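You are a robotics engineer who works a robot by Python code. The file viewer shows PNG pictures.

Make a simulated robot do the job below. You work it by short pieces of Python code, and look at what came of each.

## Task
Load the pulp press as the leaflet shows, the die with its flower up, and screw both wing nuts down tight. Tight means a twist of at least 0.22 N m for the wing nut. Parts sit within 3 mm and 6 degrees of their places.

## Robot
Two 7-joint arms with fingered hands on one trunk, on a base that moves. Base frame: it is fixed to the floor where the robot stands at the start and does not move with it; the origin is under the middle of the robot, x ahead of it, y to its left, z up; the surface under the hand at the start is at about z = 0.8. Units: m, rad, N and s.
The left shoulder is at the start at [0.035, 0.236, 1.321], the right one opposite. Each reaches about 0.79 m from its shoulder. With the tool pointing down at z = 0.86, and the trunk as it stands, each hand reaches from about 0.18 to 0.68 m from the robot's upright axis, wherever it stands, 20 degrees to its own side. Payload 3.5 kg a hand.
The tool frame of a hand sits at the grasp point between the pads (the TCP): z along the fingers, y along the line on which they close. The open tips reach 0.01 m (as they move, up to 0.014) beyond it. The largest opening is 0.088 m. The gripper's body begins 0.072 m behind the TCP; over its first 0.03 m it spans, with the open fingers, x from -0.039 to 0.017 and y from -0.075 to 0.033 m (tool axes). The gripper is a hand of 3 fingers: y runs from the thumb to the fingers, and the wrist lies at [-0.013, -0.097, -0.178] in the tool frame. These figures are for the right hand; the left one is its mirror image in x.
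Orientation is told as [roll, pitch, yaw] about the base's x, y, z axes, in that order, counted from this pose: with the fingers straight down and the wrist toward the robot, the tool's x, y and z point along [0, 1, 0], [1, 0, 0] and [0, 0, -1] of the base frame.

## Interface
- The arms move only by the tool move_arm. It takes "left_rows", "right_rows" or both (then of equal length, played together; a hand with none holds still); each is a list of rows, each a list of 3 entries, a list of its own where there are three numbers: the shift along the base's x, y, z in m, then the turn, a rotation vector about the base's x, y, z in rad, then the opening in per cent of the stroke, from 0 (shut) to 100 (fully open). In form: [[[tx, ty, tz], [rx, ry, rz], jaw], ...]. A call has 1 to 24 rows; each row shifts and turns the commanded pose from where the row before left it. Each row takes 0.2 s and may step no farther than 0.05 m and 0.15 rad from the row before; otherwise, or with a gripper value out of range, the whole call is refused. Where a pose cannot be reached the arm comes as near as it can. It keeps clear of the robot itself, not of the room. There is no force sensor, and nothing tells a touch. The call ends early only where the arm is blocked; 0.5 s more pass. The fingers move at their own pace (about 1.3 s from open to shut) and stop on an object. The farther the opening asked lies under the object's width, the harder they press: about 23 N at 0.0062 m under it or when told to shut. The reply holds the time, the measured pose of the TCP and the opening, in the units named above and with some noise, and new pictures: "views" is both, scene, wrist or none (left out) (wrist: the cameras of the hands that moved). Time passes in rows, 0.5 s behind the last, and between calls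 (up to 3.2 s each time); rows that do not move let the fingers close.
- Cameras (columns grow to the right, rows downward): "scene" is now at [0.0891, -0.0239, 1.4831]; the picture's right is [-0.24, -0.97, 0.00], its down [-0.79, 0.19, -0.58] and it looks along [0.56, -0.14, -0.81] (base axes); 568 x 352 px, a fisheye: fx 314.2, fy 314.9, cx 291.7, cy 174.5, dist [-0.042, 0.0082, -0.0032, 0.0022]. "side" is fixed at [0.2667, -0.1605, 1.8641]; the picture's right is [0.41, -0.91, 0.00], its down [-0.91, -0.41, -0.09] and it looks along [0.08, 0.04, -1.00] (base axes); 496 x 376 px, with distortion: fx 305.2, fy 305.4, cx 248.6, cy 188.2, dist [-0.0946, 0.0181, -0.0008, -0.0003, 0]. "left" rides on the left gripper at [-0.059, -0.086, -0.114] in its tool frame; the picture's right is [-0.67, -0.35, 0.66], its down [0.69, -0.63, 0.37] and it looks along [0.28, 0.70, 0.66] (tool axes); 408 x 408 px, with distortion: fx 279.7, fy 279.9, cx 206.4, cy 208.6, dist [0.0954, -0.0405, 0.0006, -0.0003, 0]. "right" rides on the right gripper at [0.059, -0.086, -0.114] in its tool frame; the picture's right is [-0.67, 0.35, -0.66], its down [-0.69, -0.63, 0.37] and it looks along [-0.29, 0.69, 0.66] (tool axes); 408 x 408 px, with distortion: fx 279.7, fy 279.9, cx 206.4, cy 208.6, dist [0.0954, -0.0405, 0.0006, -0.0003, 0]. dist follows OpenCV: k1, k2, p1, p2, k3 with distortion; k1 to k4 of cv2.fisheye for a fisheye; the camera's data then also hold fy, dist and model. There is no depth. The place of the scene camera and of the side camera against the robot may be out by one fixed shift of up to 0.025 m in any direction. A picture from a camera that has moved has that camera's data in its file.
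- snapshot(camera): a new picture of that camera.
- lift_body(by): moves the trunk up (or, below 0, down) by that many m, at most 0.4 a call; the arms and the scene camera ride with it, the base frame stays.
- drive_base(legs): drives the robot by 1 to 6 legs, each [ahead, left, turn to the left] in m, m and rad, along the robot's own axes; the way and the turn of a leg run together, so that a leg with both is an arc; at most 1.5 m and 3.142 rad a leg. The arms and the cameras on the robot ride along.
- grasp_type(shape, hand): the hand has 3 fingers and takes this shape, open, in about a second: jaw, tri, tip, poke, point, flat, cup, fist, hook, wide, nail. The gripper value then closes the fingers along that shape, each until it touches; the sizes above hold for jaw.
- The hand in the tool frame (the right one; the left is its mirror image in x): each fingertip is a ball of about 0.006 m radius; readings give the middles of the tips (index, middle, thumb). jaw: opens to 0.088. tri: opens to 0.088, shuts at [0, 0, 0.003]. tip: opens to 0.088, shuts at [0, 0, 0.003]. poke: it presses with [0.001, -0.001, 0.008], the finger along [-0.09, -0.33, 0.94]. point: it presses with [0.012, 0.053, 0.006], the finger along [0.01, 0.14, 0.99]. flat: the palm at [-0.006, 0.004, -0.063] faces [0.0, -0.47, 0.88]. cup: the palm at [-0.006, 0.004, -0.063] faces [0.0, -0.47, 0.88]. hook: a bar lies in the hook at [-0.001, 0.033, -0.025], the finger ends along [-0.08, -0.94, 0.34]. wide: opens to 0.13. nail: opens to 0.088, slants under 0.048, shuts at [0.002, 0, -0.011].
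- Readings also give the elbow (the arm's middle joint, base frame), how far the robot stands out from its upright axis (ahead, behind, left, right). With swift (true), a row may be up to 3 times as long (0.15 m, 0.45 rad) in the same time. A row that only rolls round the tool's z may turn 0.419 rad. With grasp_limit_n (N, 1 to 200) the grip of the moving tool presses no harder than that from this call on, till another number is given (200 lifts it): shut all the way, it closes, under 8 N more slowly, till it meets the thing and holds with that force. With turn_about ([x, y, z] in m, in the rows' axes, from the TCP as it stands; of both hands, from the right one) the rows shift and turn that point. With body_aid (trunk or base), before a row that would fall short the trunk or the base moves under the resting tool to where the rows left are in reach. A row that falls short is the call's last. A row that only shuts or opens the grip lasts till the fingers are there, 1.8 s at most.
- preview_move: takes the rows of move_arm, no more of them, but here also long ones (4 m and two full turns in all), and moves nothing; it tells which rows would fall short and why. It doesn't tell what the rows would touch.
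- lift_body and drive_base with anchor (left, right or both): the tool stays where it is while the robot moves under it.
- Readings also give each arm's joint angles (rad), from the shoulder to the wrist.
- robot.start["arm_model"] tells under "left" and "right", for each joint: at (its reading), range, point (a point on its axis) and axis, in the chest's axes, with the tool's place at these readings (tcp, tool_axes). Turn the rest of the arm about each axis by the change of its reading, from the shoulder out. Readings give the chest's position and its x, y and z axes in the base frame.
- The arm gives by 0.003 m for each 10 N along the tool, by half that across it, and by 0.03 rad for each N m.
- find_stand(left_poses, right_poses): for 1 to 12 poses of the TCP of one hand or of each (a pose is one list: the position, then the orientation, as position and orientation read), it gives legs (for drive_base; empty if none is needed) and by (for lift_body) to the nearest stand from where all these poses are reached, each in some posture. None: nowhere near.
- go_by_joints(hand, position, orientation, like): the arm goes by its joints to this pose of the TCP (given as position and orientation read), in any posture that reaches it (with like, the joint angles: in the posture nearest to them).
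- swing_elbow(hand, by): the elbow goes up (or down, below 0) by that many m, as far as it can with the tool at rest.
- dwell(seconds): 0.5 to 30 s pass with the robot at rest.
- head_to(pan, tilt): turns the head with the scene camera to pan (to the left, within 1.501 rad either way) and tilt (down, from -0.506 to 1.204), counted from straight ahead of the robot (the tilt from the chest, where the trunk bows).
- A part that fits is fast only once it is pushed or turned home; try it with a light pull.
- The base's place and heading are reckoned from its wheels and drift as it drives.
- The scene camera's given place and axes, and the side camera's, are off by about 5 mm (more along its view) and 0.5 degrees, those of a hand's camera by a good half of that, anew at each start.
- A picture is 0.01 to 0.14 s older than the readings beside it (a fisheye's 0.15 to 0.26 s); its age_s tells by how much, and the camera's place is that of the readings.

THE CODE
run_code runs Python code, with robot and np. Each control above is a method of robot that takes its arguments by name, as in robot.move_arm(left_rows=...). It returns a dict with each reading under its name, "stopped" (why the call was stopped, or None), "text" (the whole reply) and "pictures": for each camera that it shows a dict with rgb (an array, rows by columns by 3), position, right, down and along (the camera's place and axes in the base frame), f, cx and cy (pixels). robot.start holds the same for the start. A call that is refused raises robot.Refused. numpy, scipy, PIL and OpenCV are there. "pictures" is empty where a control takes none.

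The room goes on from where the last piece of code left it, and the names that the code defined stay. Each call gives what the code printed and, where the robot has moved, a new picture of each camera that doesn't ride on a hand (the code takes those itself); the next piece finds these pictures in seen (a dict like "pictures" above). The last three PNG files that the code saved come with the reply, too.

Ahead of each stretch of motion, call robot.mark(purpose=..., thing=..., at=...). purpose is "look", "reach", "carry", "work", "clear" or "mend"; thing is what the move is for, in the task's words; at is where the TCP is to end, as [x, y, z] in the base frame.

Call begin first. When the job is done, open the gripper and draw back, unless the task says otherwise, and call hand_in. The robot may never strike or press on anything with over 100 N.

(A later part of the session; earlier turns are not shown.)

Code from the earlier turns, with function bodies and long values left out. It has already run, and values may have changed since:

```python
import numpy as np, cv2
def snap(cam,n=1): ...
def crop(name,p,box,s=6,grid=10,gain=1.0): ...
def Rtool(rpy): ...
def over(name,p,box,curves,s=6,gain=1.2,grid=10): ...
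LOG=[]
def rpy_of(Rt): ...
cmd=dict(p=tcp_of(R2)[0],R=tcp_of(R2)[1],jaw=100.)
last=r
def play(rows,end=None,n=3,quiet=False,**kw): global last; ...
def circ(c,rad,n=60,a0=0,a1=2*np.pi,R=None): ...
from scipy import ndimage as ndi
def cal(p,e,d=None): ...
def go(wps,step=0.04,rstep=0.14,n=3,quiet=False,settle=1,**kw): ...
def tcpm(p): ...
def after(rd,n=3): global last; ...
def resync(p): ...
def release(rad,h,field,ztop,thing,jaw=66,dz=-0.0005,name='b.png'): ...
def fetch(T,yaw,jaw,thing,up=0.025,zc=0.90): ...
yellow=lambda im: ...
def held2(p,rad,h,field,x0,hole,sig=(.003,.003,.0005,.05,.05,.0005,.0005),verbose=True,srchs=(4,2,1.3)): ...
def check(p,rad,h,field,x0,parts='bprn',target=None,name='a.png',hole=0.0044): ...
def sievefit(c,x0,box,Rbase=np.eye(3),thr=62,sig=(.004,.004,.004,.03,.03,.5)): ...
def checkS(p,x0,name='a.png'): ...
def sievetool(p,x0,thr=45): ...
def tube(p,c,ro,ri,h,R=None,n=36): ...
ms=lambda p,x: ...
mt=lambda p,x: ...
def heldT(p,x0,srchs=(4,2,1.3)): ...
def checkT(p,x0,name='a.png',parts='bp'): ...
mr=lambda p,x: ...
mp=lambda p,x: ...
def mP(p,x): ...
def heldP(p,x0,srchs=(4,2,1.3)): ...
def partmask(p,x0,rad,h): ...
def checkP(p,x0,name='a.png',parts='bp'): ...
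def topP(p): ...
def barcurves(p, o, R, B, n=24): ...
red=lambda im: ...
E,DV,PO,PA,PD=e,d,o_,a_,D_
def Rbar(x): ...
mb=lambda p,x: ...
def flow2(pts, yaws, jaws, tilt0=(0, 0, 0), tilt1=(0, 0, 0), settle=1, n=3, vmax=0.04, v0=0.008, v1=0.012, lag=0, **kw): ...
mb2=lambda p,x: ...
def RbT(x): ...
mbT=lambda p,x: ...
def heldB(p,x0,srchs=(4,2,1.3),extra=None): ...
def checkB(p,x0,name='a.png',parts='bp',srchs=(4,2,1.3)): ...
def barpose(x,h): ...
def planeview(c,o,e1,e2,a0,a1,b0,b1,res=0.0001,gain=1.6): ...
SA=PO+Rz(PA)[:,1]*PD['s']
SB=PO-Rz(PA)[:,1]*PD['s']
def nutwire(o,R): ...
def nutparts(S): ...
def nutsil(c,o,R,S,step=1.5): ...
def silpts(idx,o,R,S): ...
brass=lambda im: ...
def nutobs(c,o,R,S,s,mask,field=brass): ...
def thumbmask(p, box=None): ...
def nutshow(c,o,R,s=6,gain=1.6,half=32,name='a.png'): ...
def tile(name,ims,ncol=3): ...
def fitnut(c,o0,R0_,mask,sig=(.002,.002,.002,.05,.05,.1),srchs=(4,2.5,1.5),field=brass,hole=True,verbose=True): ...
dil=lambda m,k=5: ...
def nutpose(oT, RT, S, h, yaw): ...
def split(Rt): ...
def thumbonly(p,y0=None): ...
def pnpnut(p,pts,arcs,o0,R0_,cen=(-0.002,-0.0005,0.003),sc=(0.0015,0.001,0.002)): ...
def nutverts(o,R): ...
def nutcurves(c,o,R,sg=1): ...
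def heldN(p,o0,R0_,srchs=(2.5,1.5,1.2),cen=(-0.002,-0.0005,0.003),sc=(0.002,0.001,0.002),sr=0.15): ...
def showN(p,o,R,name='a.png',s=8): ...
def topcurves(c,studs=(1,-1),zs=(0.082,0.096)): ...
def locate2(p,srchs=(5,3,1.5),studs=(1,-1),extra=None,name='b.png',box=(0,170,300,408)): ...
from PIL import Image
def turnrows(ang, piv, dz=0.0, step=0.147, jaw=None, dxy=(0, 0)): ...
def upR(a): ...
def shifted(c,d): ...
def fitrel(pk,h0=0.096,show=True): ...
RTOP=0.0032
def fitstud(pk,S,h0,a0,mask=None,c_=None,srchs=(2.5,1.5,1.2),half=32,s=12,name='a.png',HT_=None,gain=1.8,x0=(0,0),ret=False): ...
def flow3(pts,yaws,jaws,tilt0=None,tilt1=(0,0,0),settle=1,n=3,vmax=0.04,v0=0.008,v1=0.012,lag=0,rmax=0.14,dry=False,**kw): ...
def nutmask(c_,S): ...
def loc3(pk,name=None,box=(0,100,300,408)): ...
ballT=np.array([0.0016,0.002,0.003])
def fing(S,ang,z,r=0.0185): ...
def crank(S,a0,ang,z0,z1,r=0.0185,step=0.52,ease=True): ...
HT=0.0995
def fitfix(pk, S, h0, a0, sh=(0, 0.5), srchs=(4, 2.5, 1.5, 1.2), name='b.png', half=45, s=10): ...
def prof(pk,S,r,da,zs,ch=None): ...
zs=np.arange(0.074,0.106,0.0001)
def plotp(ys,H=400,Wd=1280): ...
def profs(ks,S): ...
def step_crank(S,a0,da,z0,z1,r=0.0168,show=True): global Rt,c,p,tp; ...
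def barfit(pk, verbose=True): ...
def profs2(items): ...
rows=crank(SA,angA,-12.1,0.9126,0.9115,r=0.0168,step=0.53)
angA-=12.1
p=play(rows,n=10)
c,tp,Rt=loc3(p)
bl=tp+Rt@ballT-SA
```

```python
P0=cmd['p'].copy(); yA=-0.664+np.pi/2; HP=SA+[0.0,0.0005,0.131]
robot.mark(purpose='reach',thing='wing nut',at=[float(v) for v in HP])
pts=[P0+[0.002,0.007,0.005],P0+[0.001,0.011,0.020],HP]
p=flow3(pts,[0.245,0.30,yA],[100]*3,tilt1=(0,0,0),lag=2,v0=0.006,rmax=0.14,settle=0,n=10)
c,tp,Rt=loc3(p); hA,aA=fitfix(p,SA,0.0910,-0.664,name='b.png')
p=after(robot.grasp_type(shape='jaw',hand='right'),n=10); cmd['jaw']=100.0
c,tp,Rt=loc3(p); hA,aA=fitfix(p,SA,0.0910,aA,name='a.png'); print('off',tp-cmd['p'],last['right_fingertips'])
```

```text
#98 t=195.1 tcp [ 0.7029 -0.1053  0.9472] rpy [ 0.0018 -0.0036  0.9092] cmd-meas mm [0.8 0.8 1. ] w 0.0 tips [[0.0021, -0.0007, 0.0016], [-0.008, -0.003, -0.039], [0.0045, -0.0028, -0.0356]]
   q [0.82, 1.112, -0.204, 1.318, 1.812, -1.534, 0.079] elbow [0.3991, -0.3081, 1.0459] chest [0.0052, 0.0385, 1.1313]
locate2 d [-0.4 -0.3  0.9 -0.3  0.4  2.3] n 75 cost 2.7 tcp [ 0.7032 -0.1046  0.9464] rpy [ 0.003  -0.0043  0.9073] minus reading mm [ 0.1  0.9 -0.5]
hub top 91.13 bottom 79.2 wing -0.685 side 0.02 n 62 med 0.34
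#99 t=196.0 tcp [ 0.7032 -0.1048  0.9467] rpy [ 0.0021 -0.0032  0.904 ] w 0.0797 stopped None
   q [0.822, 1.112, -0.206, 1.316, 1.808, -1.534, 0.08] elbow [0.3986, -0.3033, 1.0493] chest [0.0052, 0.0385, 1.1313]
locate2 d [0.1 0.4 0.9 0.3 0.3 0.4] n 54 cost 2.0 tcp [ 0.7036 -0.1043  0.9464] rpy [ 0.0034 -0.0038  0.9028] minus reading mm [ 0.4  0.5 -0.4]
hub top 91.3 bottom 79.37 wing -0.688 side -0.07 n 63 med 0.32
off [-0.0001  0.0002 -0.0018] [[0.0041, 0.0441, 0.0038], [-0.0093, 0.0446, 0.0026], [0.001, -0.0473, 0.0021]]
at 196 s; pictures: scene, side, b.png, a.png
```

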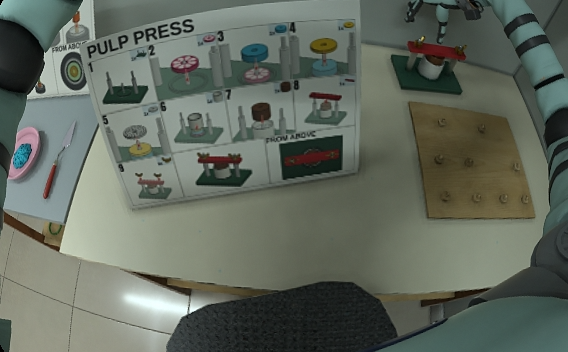

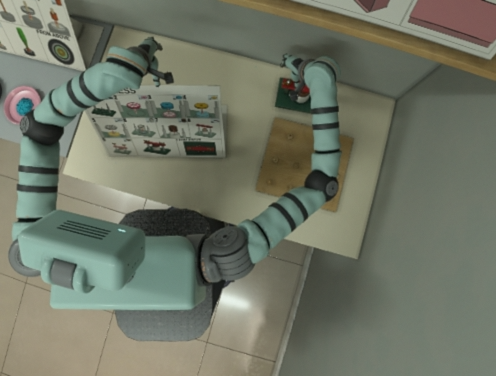

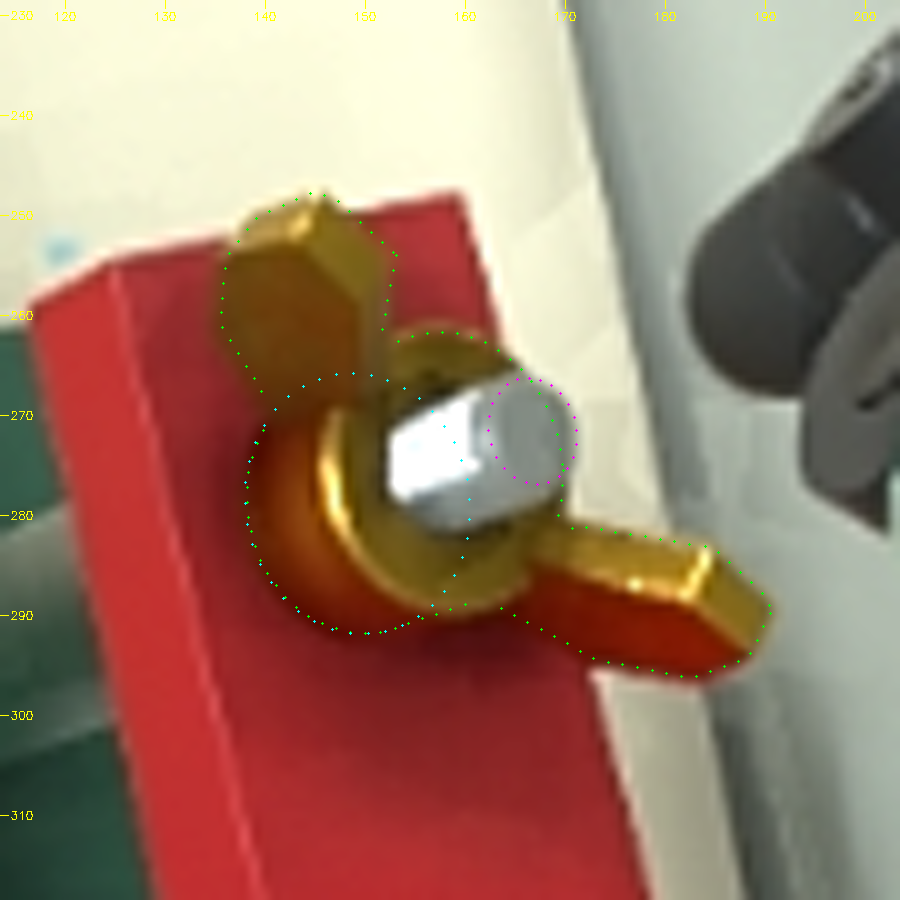

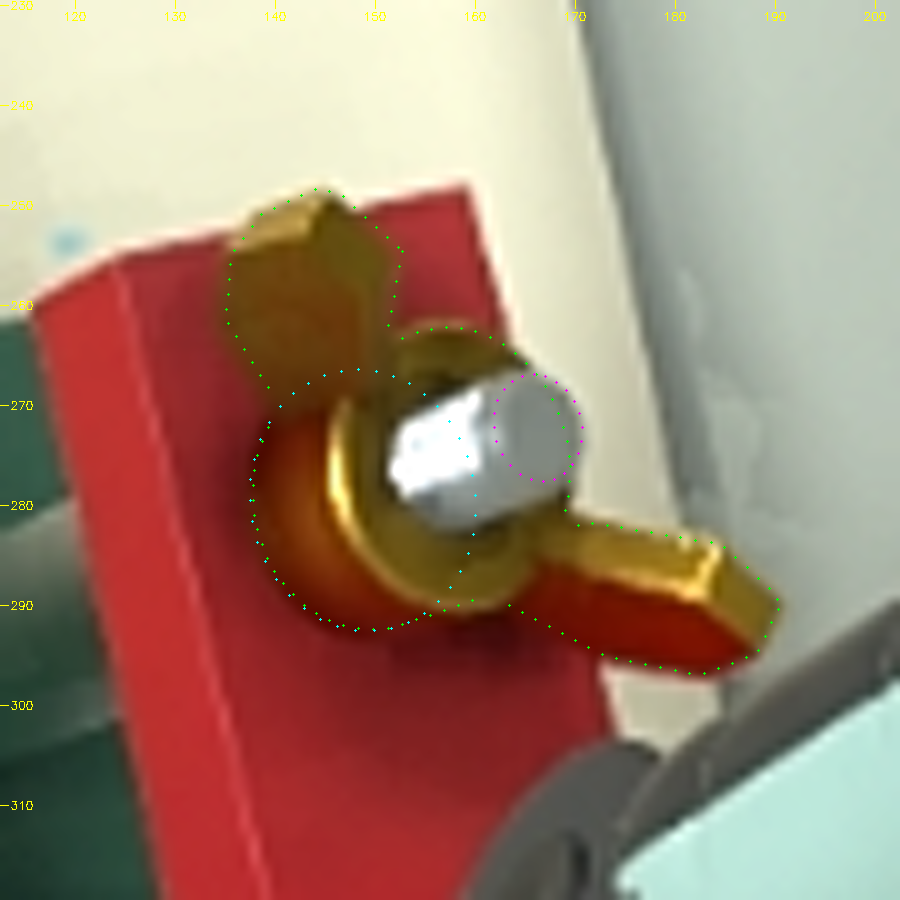

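```python
off=tp-cmd['p']; off=np.array([-0.0002,-0.0002,-0.0022]); pivT=np.array([-0.0022,-0.0005,0.003])
yG=0.86; RG=Rtool([0,0,yG]); G=SA+[0,0,0.0883]-RG@pivT-off; print(G,G+off)
robot.mark(purpose='reach',thing='wing nut',at=[float(v) for v in G+off])
P0=cmd['p'].copy()
wps=[(P0+(G-P0)*np.array([fx,fx,fz]),Rtool([0,0,0.907+(yG-0.907)*fx]),j,0.0499) for fx,fz,j in[(0.4,0.2,75),(0.8,0.5,55),(1,0.78,45),(1,0.94,40),(1,1,36)]]
p=go(wps,settle=1,n=10,grasp_limit_n=200)
c,tp,Rt=loc3(p); print('pivot in tool',Rt.T@(SA+[0,0,0.0883]-tp),'off',tp-cmd['p']); hA,aA=fitfix(p,SA,0.0912,aA,name='a.png')
```

```text
[ 0.7025 -0.103   0.9107] [ 0.7023 -0.1032  0.9085]
#100 t=197.7 tcp [ 0.7    -0.1037  0.9083] rpy [0.0024 0.0023 0.8641] cmd-meas mm [2.5 0.8 2.4] w 0.0307 tips [[0.0047, 0.0194, 0.0028], [-0.0093, 0.0199, 0.0039], [-0.0008, -0.02, 0.0021]]
   q [0.75, 1.058, -0.19, 1.33, 1.705, -1.461, 0.08] elbow [0.3926, -0.3049, 1.0249] chest [0.0064, 0.0393, 1.1309]
locate2 d [ 0.4 -0.3  1.9  0.3  0.3  0.9] n 65 cost 2.5 tcp [ 0.7016 -0.1028  0.9074] rpy [0.003  0.0016 0.8636] minus reading mm [ 0.8  0.7 -0.6]
pivot in tool [-0.003  -0.0003  0.0019] off [-0.001   0.0001 -0.0033]
hub top 90.9 bottom 78.97 wing -0.672 side 0.27 n 59 med 0.37
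at 198 s; pictures: scene, side, a.png
```

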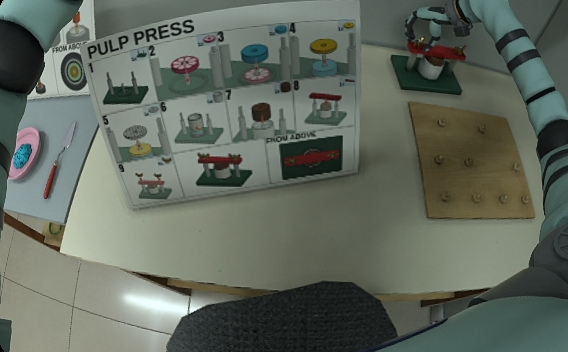

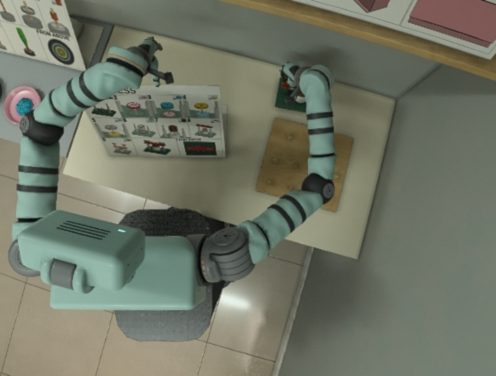

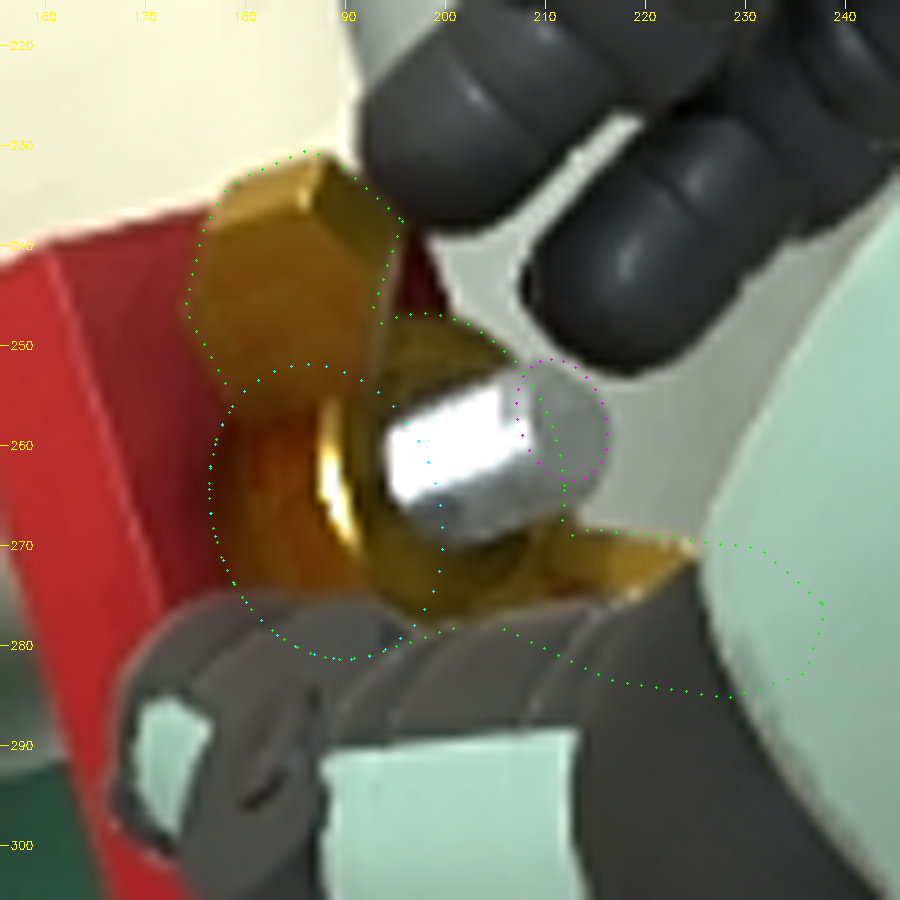

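```python
def state(pk,S,a0,name='a.png'):
    c,tp,Rt=locate2(pk,studs=(),extra=nutmask(cal(pk,E),SA)|nutmask(cal(pk,E),SB),name=None)
    yc=rpy_of(cmd['R'])[2]; ym=rpy_of(tcpm(pk)[1])[2]; yl=rpy_of(Rt)[2]
    print('yaw cmd',round(yc,4),'reading-cmd',round(ym-yc,4),'located-cmd',round(yl-yc,4),'pivot in tool',Rt.T@(S+[0,0,0.0883]-tp),'off',tp-cmd['p'])
    h,a=fitfix(pk,S,0.0911,a0,name=name,srchs=(5,3,2,1.2)); print('hand - wing normal',round((yl-a)%np.pi-np.pi/2,3)); return a
robot.mark(purpose='work',thing='wing nut',at=[0.7025,-0.1025,0.908])
p=play([[[0,0,0],[0,0,0],0]],n=16); aA=state(p,SA,-0.68,name='b.png')
pivT=np.array([-0.003,-0.0003,0.003])
p=play(turnrows(-0.45,pivT,0.0,step=0.115),n=16); aA=state(p,SA,aA-0.3)
```

```text
#101 t=199.0 tcp [ 0.7014 -0.1024  0.9078] rpy [0.0023 0.0004 0.8666] cmd-meas mm [ 1.1 -0.6  2.9] w 0.0084 tips [[0.0053, 0.0078, 0.0029], [-0.0101, 0.0109, 0.0036], [0.0002, -0.0115, 0.0022]]
   q [0.75, 1.058, -0.19, 1.33, 1.705, -1.461, 0.08] elbow [0.3883, -0.3051, 1.0255] chest [0.0064, 0.0397, 1.1309]
locate2 d [ 0.1 -0.1  0.2 -0.9 -0.5  1.7] n 69 cost 2.2 tcp [ 0.7015 -0.1023  0.9076] rpy [0.0035 0.0008 0.865 ] minus reading mm [0.1 0.7 0.6]
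yaw cmd 0.86 reading-cmd 0.0058 located-cmd 0.005 pivot in tool [-0.0034 -0.0006  0.0022] off [-0.001   0.0007 -0.003 ]
hub top 89.45 bottom 77.52 wing -0.741 side -0.36 n 32 med 0.19
hand - wing normal 0.035
#102 t=200.4 tcp [ 0.7021 -0.1001  0.9086] rpy [ 0.0034 -0.0017  0.4128] cmd-meas mm [ 1.6 -2.1  2.1] w 0.0066 tips [[0.0054, 0.0037, 0.0018], [-0.0106, 0.0108, 0.0029], [0.0042, -0.0057, 0.001]]
   q [0.719, 1.094, -0.267, 1.508, 1.384, -1.422, 0.716] elbow [0.3845, -0.3138, 1.0243] chest [0.0057, 0.0404, 1.1311]
locate2 d [-1.   0.1  1.   1.5 -1.1 -2.7] n 90 cost 2.9 tcp [ 0.7022 -0.0995  0.9072] rpy [ 0.0027 -0.0011  0.4159] minus reading mm [-0.1  0.8 -0.9]
yaw cmd 0.41 reading-cmd 0.0019 located-cmd 0.0059 pivot in tool [-0.0056 -0.0009  0.0017] off [-0.0015  0.0028 -0.0035]
hub top 89.82 bottom 77.89 wing -1.145 side -0.18 n 19 med 0.14
hand - wing normal -0.01
at 200 s; pictures: scene, side, b.png, a.png
```

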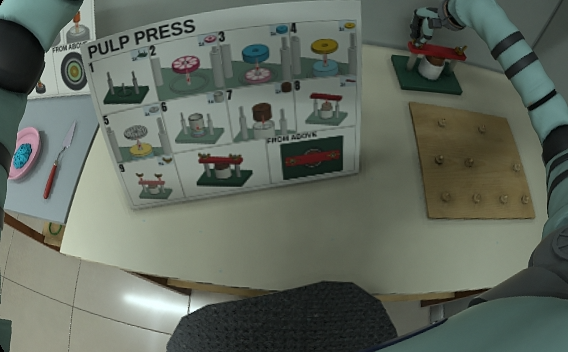

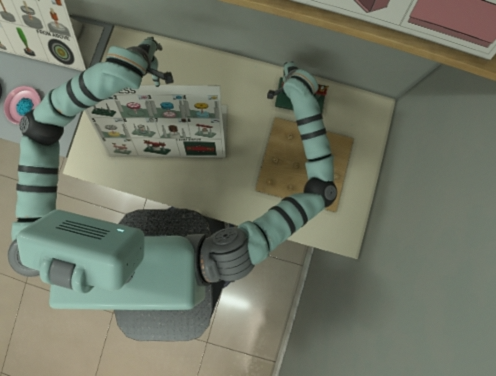

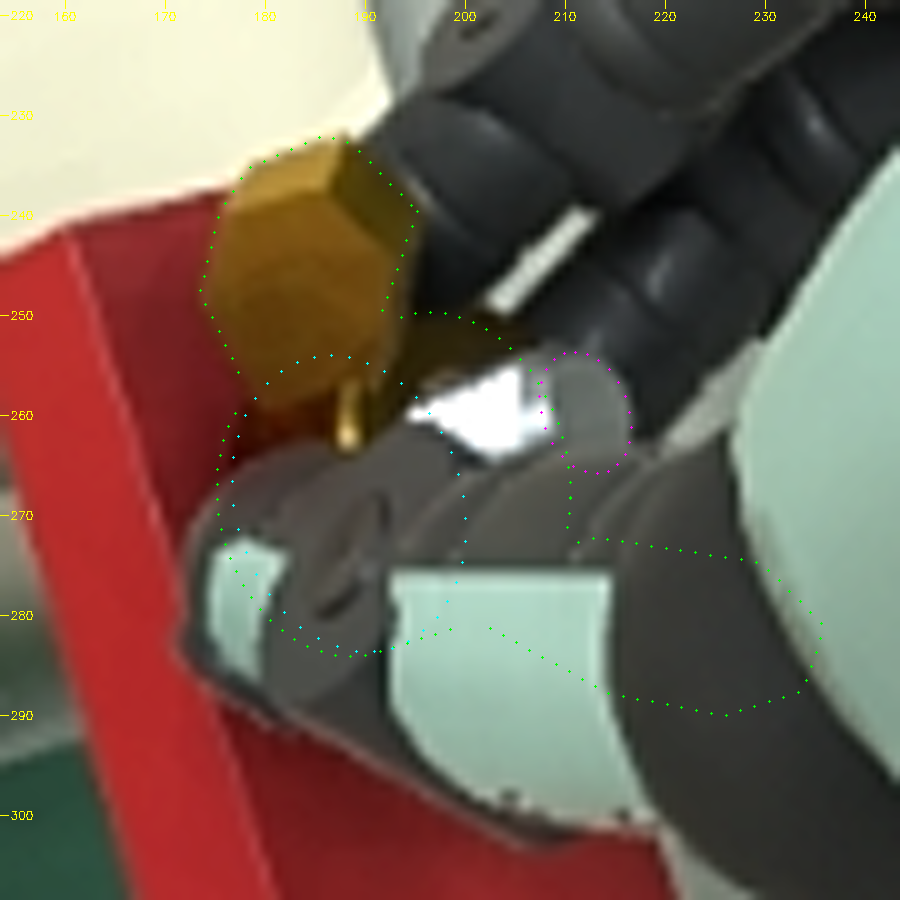

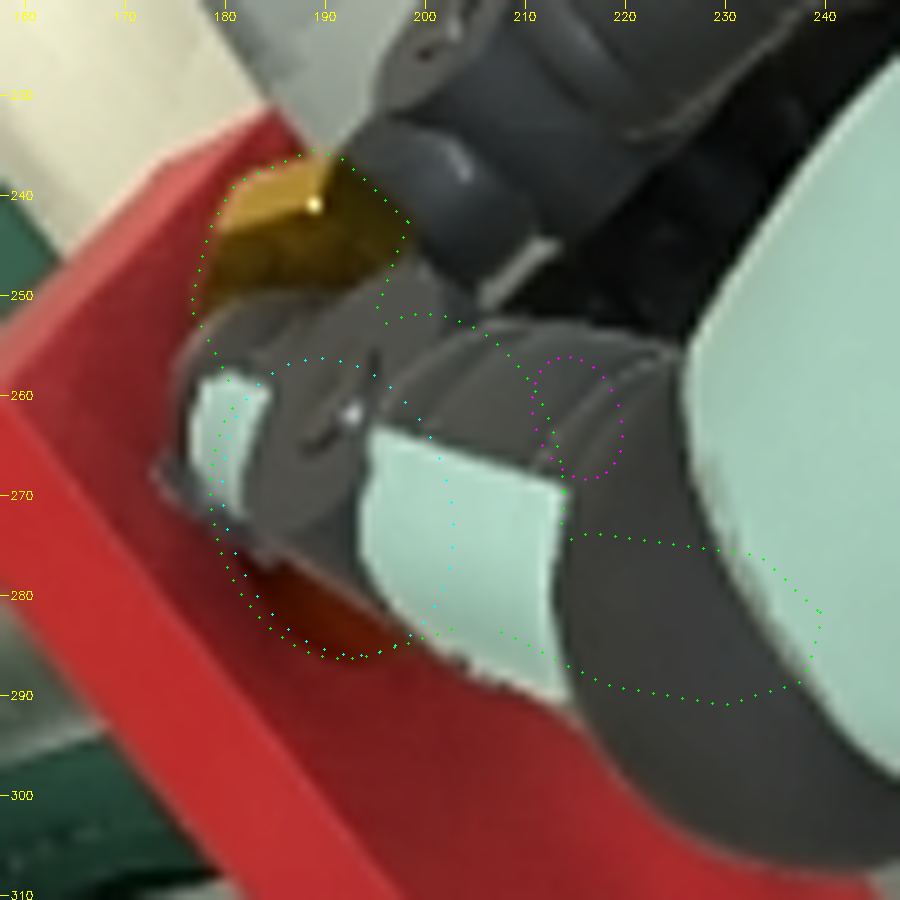

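```python
robot.mark(purpose='work',thing='wing nut',at=[0.7045,-0.100,0.908])
dxy=(cmd['R']@np.array([0.002,0,0]))[:2]; pivT=np.array([-0.005,-0.0005,0.003])
p=play(turnrows(-0.45,pivT,0.0,step=0.115,dxy=dxy),n=16); aA=state(p,SA,aA-0.3)
ps=snap('scene',6); crop('c.png',ps,(385,0,505,100),9,10,1.6);
```

```text
#103 t=201.6 tcp [ 0.7048 -0.1003  0.9091] rpy [ 0.0005 -0.0068 -0.0305] cmd-meas mm [0.3 0.  1.6] w 0.0041 tips [[0.0059, 0.0014, 0.0023], [-0.0116, 0.0109, 0.0047], [0.0031, -0.0061, 0.0012]]
   q [0.78, 1.063, -0.354, 1.569, 1.194, -1.663, 1.349] elbow [0.392, -0.302, 1.028] chest [0.0058, 0.0405, 1.1311]
locate2 d [-1.2  0.4 -0.3  0.8 -2.7 -0.1] n 94 cost 9.0 tcp [ 0.7039 -0.0993  0.9081] rpy [ 0.0024 -0.0055 -0.0289] minus reading mm [-0.5  1.  -1. ]
yaw cmd -0.04 reading-cmd 0.0093 located-cmd 0.0111 pivot in tool [-0.0057 -0.0001  0.0026] off [-0.0012  0.001  -0.0026]
hub top 90.92 bottom 78.99 wing -1.401 side 0.13 n 16 med 0.19
hand - wing normal -0.199
at 202 s; pictures: scene, side, a.png, c.png
```

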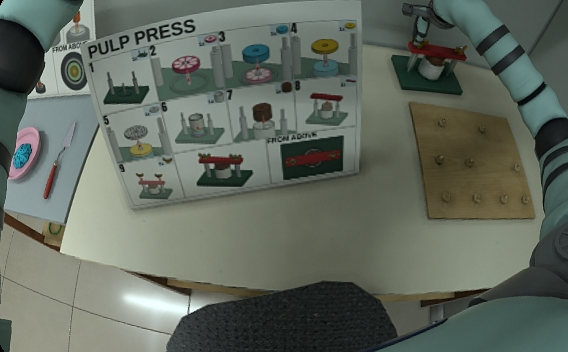

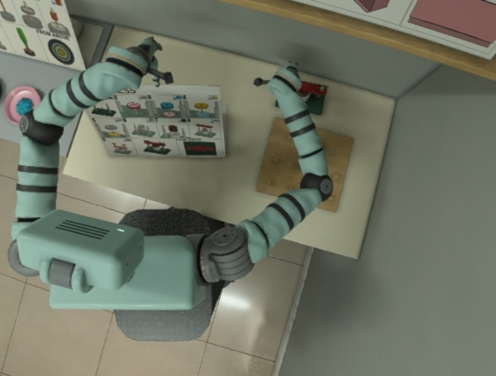

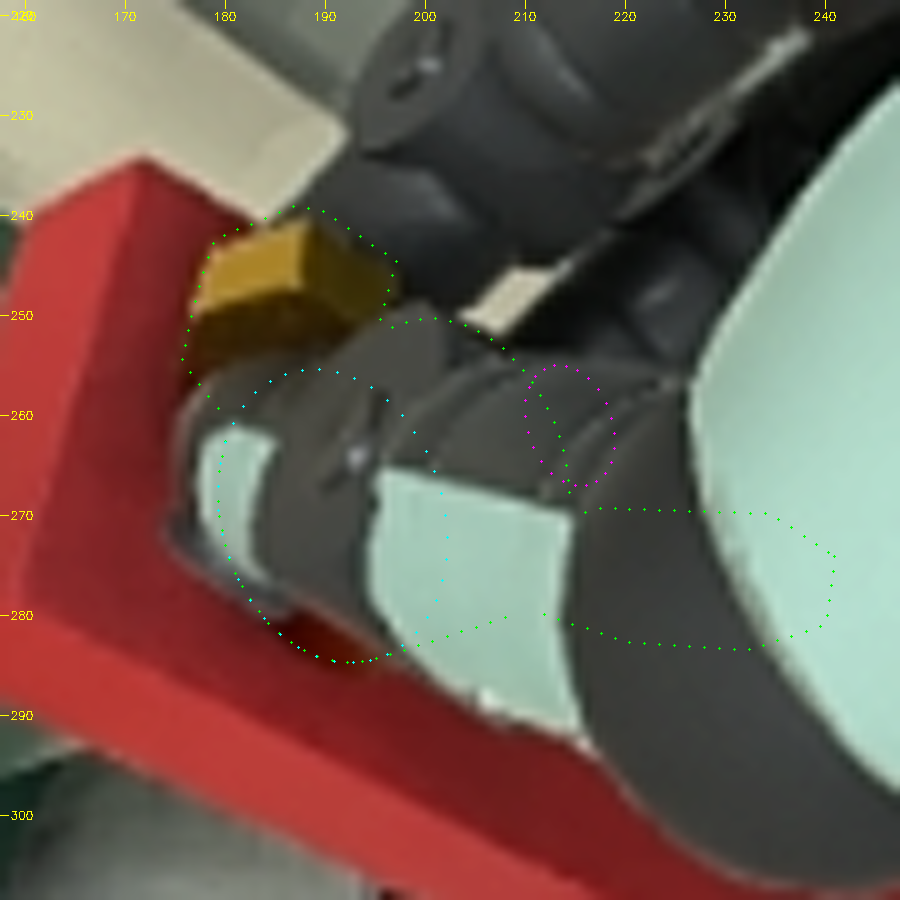

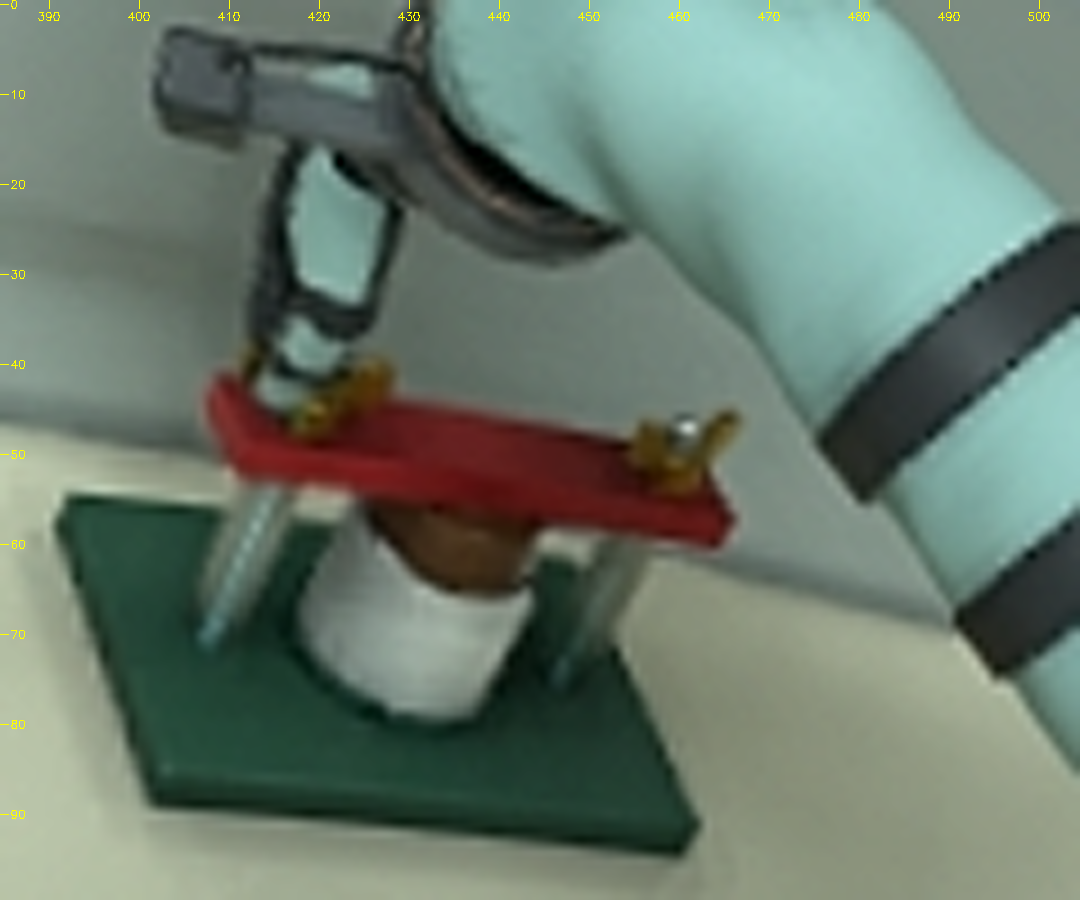

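```python
barfit(p); barfit(LOG[102])
robot.mark(purpose='work',thing='wing nut',at=[0.7065,-0.100,0.908])
p=play(turnrows(-0.3,pivT,0.0,step=0.1),n=16); aA=state(p,SA,aA-0.08); barfit(p)
ps=snap('scene',6); crop('c.png',ps,(385,0,505,100),9,10,1.6);
c,tp,Rt=locate2(p,studs=(),extra=nutmask(cal(p,E),SA)|nutmask(cal(p,E),SB),box=(0,130,380,408))
```

```text
cam [ 0.05  0.15 -0.39 -1.07 -0.01  0.72] bar dz mm -0.63 tilt 0.0016 side -0.32 n base 51 n bar 44
cam [ 0.03 -0.12 -0.12 -0.    0.14  1.15] bar dz mm -0.01 tilt 0.0003 side -0.01 n base 34 n bar 57
#104 t=202.6 tcp [ 0.7055 -0.1006  0.9087] rpy [-0.0038 -0.0008 -0.3356] cmd-meas mm [ 1.1 -0.1  1.9] w 0.0037 tips [[0.0073, 0.0001, 0.0007], [-0.0116, 0.0109, 0.0047], [0.0009, -0.0082, 0.0013]]
   q [0.852, 0.998, -0.4, 1.532, 1.175, -1.925, 1.742] elbow [0.4075, -0.2762, 1.0225] chest [0.0059, 0.0406, 1.1313]
locate2 d [-1.5  1.7  1.2  2.7 -1.7  0.2] n 81 cost 14.4 tcp [ 0.7049 -0.1005  0.9062] rpy [-0.0017 -0.0015 -0.3333] minus reading mm [-0.4  0.8 -2.6]
yaw cmd -0.34 reading-cmd 0.0042 located-cmd 0.0067 pivot in tool [-0.0047  0.0003  0.0008] off [-0.0016  0.0002 -0.0044]
hub top 89.0 bottom 77.07 wing -1.416 side -0.15 n 19 med 0.08
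hand - wing normal -0.489
cam [-0.15  0.01 -0.35 -0.35 -0.83  0.08] bar dz mm -1.22 tilt 0.0105 side -0.63 n base 65 n bar 17
locate2 d [-1.5  1.7  1.2  2.7 -1.7  0.2] n 81 cost 14.4 tcp [ 0.7049 -0.1005  0.9062] rpy [-0.0017 -0.0015 -0.3333] minus reading mm [-0.4  0.8 -2.6]
at 203 s; pictures: scene, side, a.png, c.png, b.png
```

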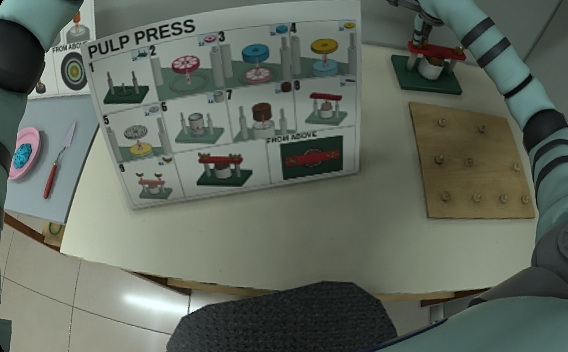

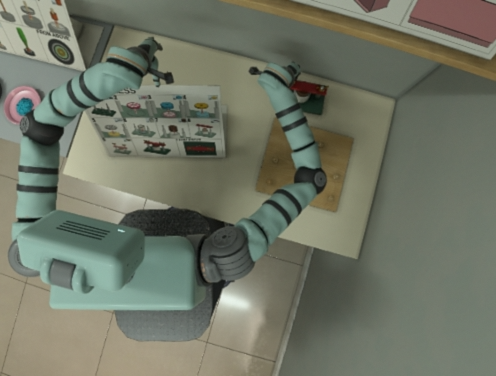

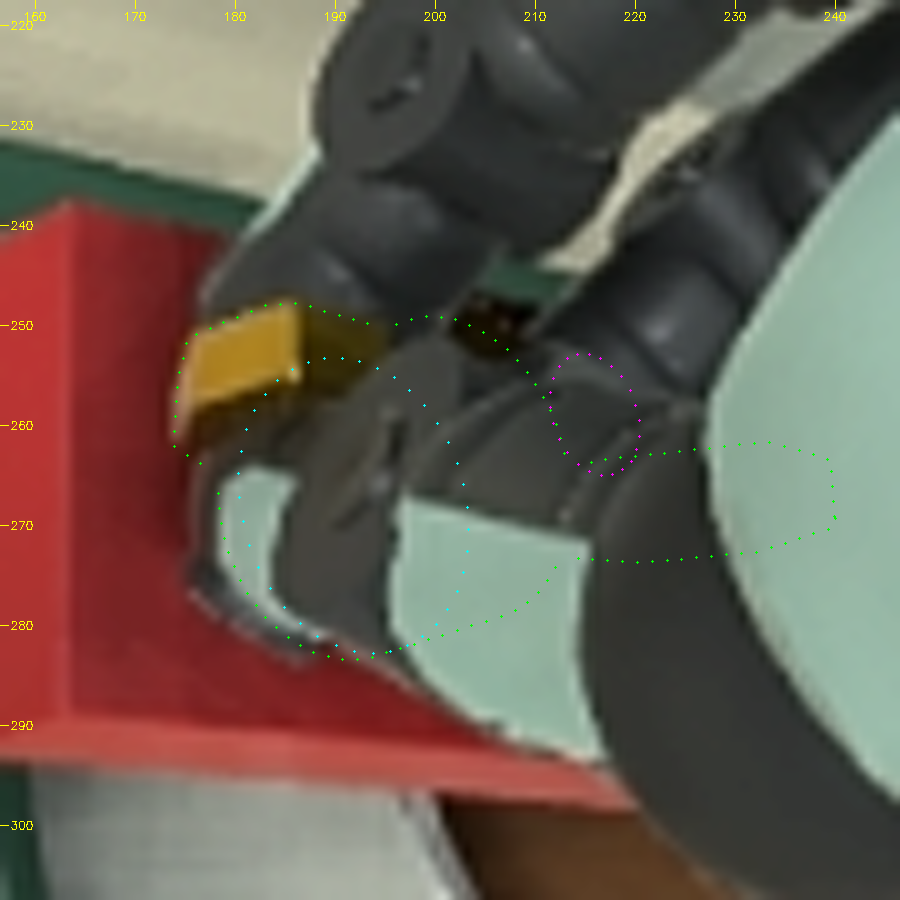

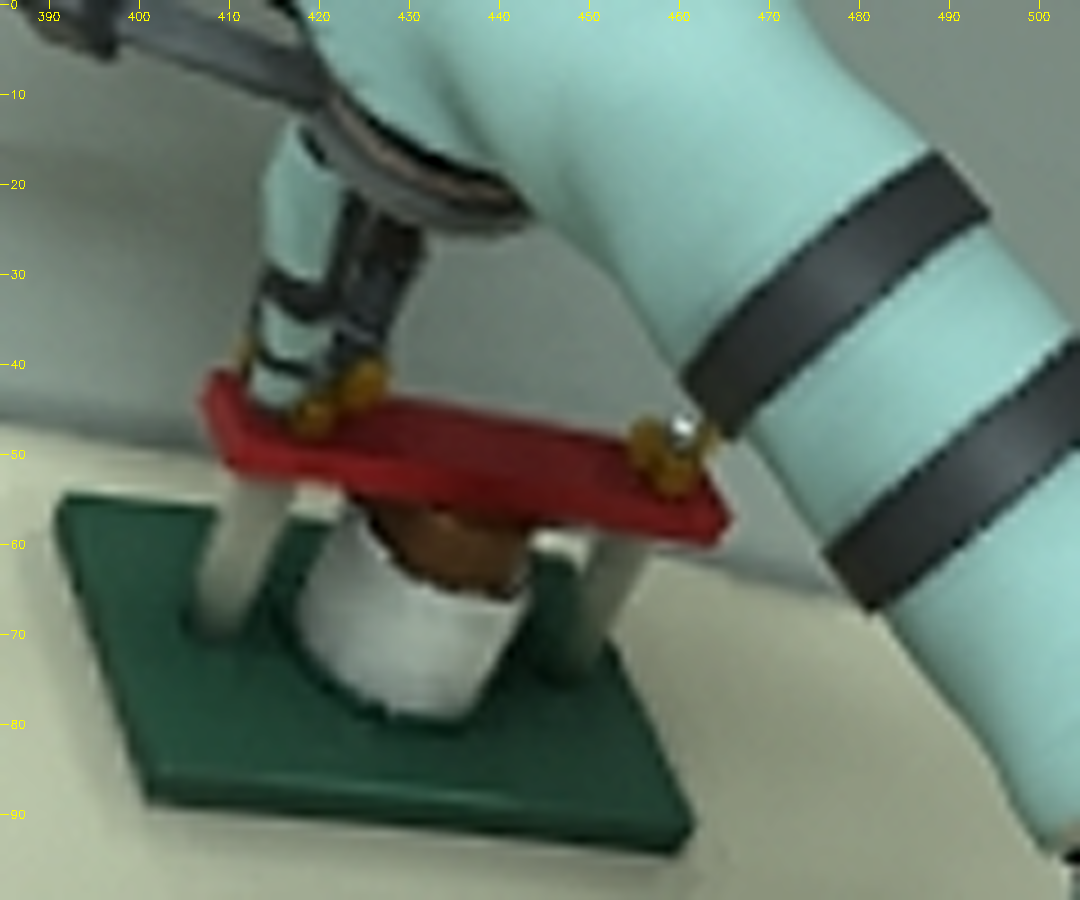

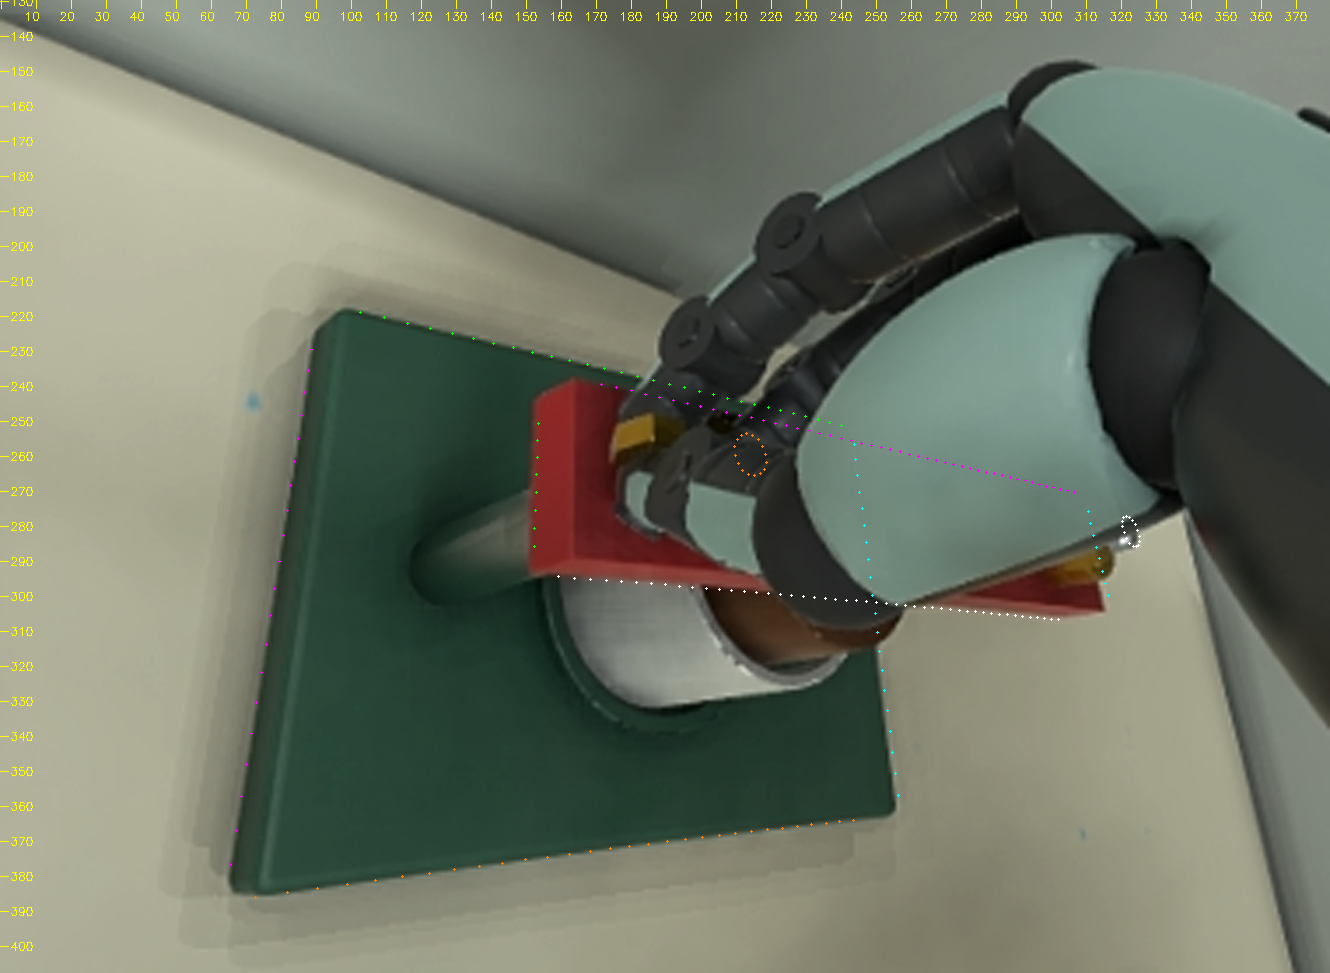

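```python
robot.mark(purpose='work',thing='wing nut',at=[0.708,-0.1015,0.911])
pivT=np.array([-0.0047,-0.0003,0.003])
rows=turnrows(-0.33,pivT,0.003,step=0.09,jaw=21,dxy=(0.0008,-0.0003))
rows=[[[0,0,0.0005],[0,0,0],21]]+rows
p=play(rows,n=16); aA=state(p,SA,aA)
ps=snap('scene',6); crop('c.png',ps,(385,0,505,100),9,10,1.6);
```

```text
#105 t=204.9 tcp [ 0.7088 -0.1023  0.9126] rpy [-0.     -0.0032 -0.6696] cmd-meas mm [-0.1  0.5  1.6] w 0.0178 tips [[0.0051, 0.015, 0.0032], [-0.0099, 0.0155, 0.0043], [-0.0006, -0.0169, 0.0032]]
   q [0.937, 0.906, -0.41, 1.428, 1.21, -2.225, 2.136] elbow [0.4158, -0.2434, 1.023] chest [0.0062, 0.0404, 1.1313]
locate2 d [-2.7  1.6  5.2  1.3 -1.6 -1.2] n 64 cost 10.7 tcp [ 0.7098 -0.1038  0.9067] rpy [ 0.0006 -0.0027 -0.6673] minus reading mm [ 0.9 -1.9 -5.7]
yaw cmd -0.67 reading-cmd -0.0003 located-cmd 0.0027 pivot in tool [-0.0047 -0.0041  0.0012] off [ 0.0012 -0.002  -0.0074]
hub top 85.61 bottom 73.68 wing -1.406 side 2.05 n 46 med 0.36
hand - wing normal -0.833
at 205 s; pictures: scene, side, a.png, c.png
```

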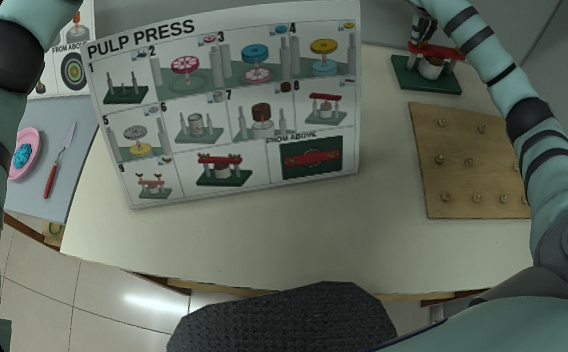

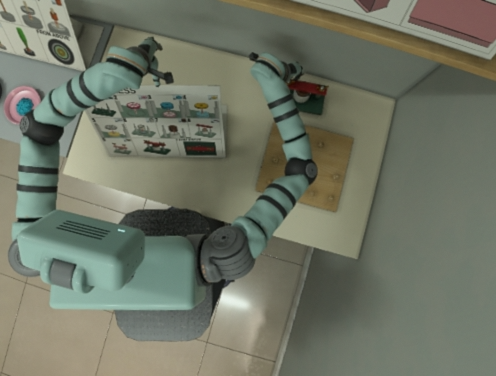

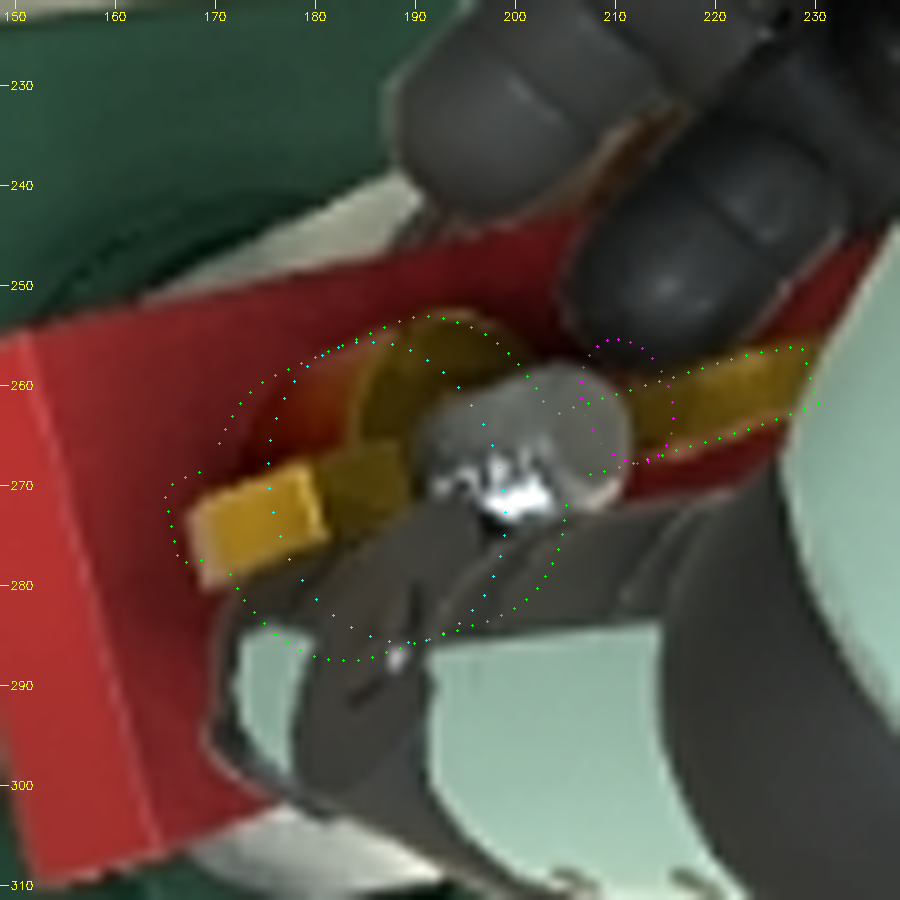

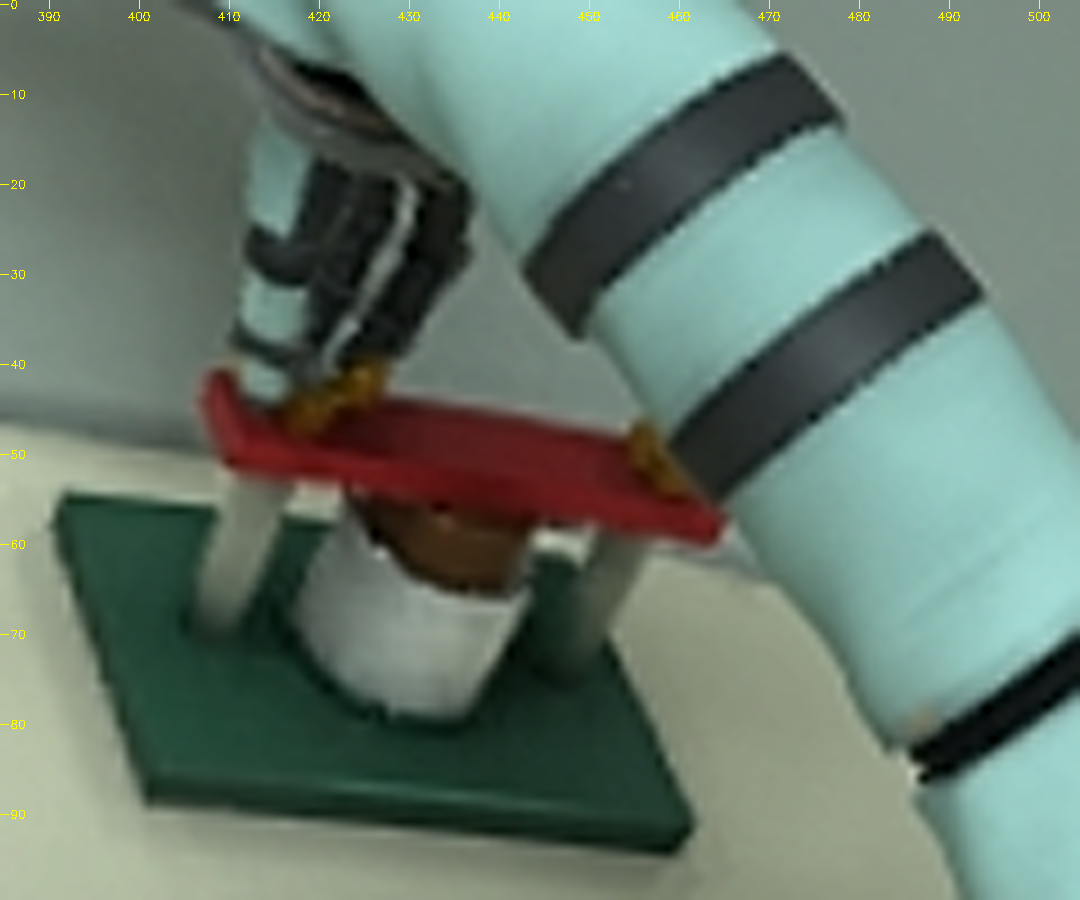

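```python
def showmodel(pk,c_,name,box=(0,130,380,408),s=3.5):
    return over(name,c_,box,topcurves(c_,())[:-1]+[circ(S_+[0,0,HT],RTOP,16) for S_ in(SA,SB)],s,1.3)
c0=cal(p,E,np.array([0,0.5,0.5,0,0,0])*1e-3); showmodel(p,c0,'a.png')
c0=cal(LOG[72],E,np.array([0,0.5,0.5,0,0,0])*1e-3); showmodel(LOG[72],c0,'b.png')
print(PD)
```

```text
{'L': np.float64(0.08457867060677626), 'Wd': np.float64(0.054660939467229594), 'T': np.float64(0.012915142419075546), 's': np.float64(0.055929226642532893), 'rp': np.float64(0.007908523420655135), 'hs': np.float64(0.067242446574768), 'rs': np.float64(0.0036673523746264414), 'ht': np.float64(0.0975), 'ro': np.float64(0.033), 'ri': np.float64(0.02943612984277111), 'hr': np.float64(0.0038010863159850723), 'rn': np.float64(0.0034787121218256487), 'hp': np.float64(0.048002196148984586), 'du': np.float64(9.550606184279356e-05), 'dv': np.float64(-0.0001159548241255638)}
at 205 s; pictures: a.png, b.png
```

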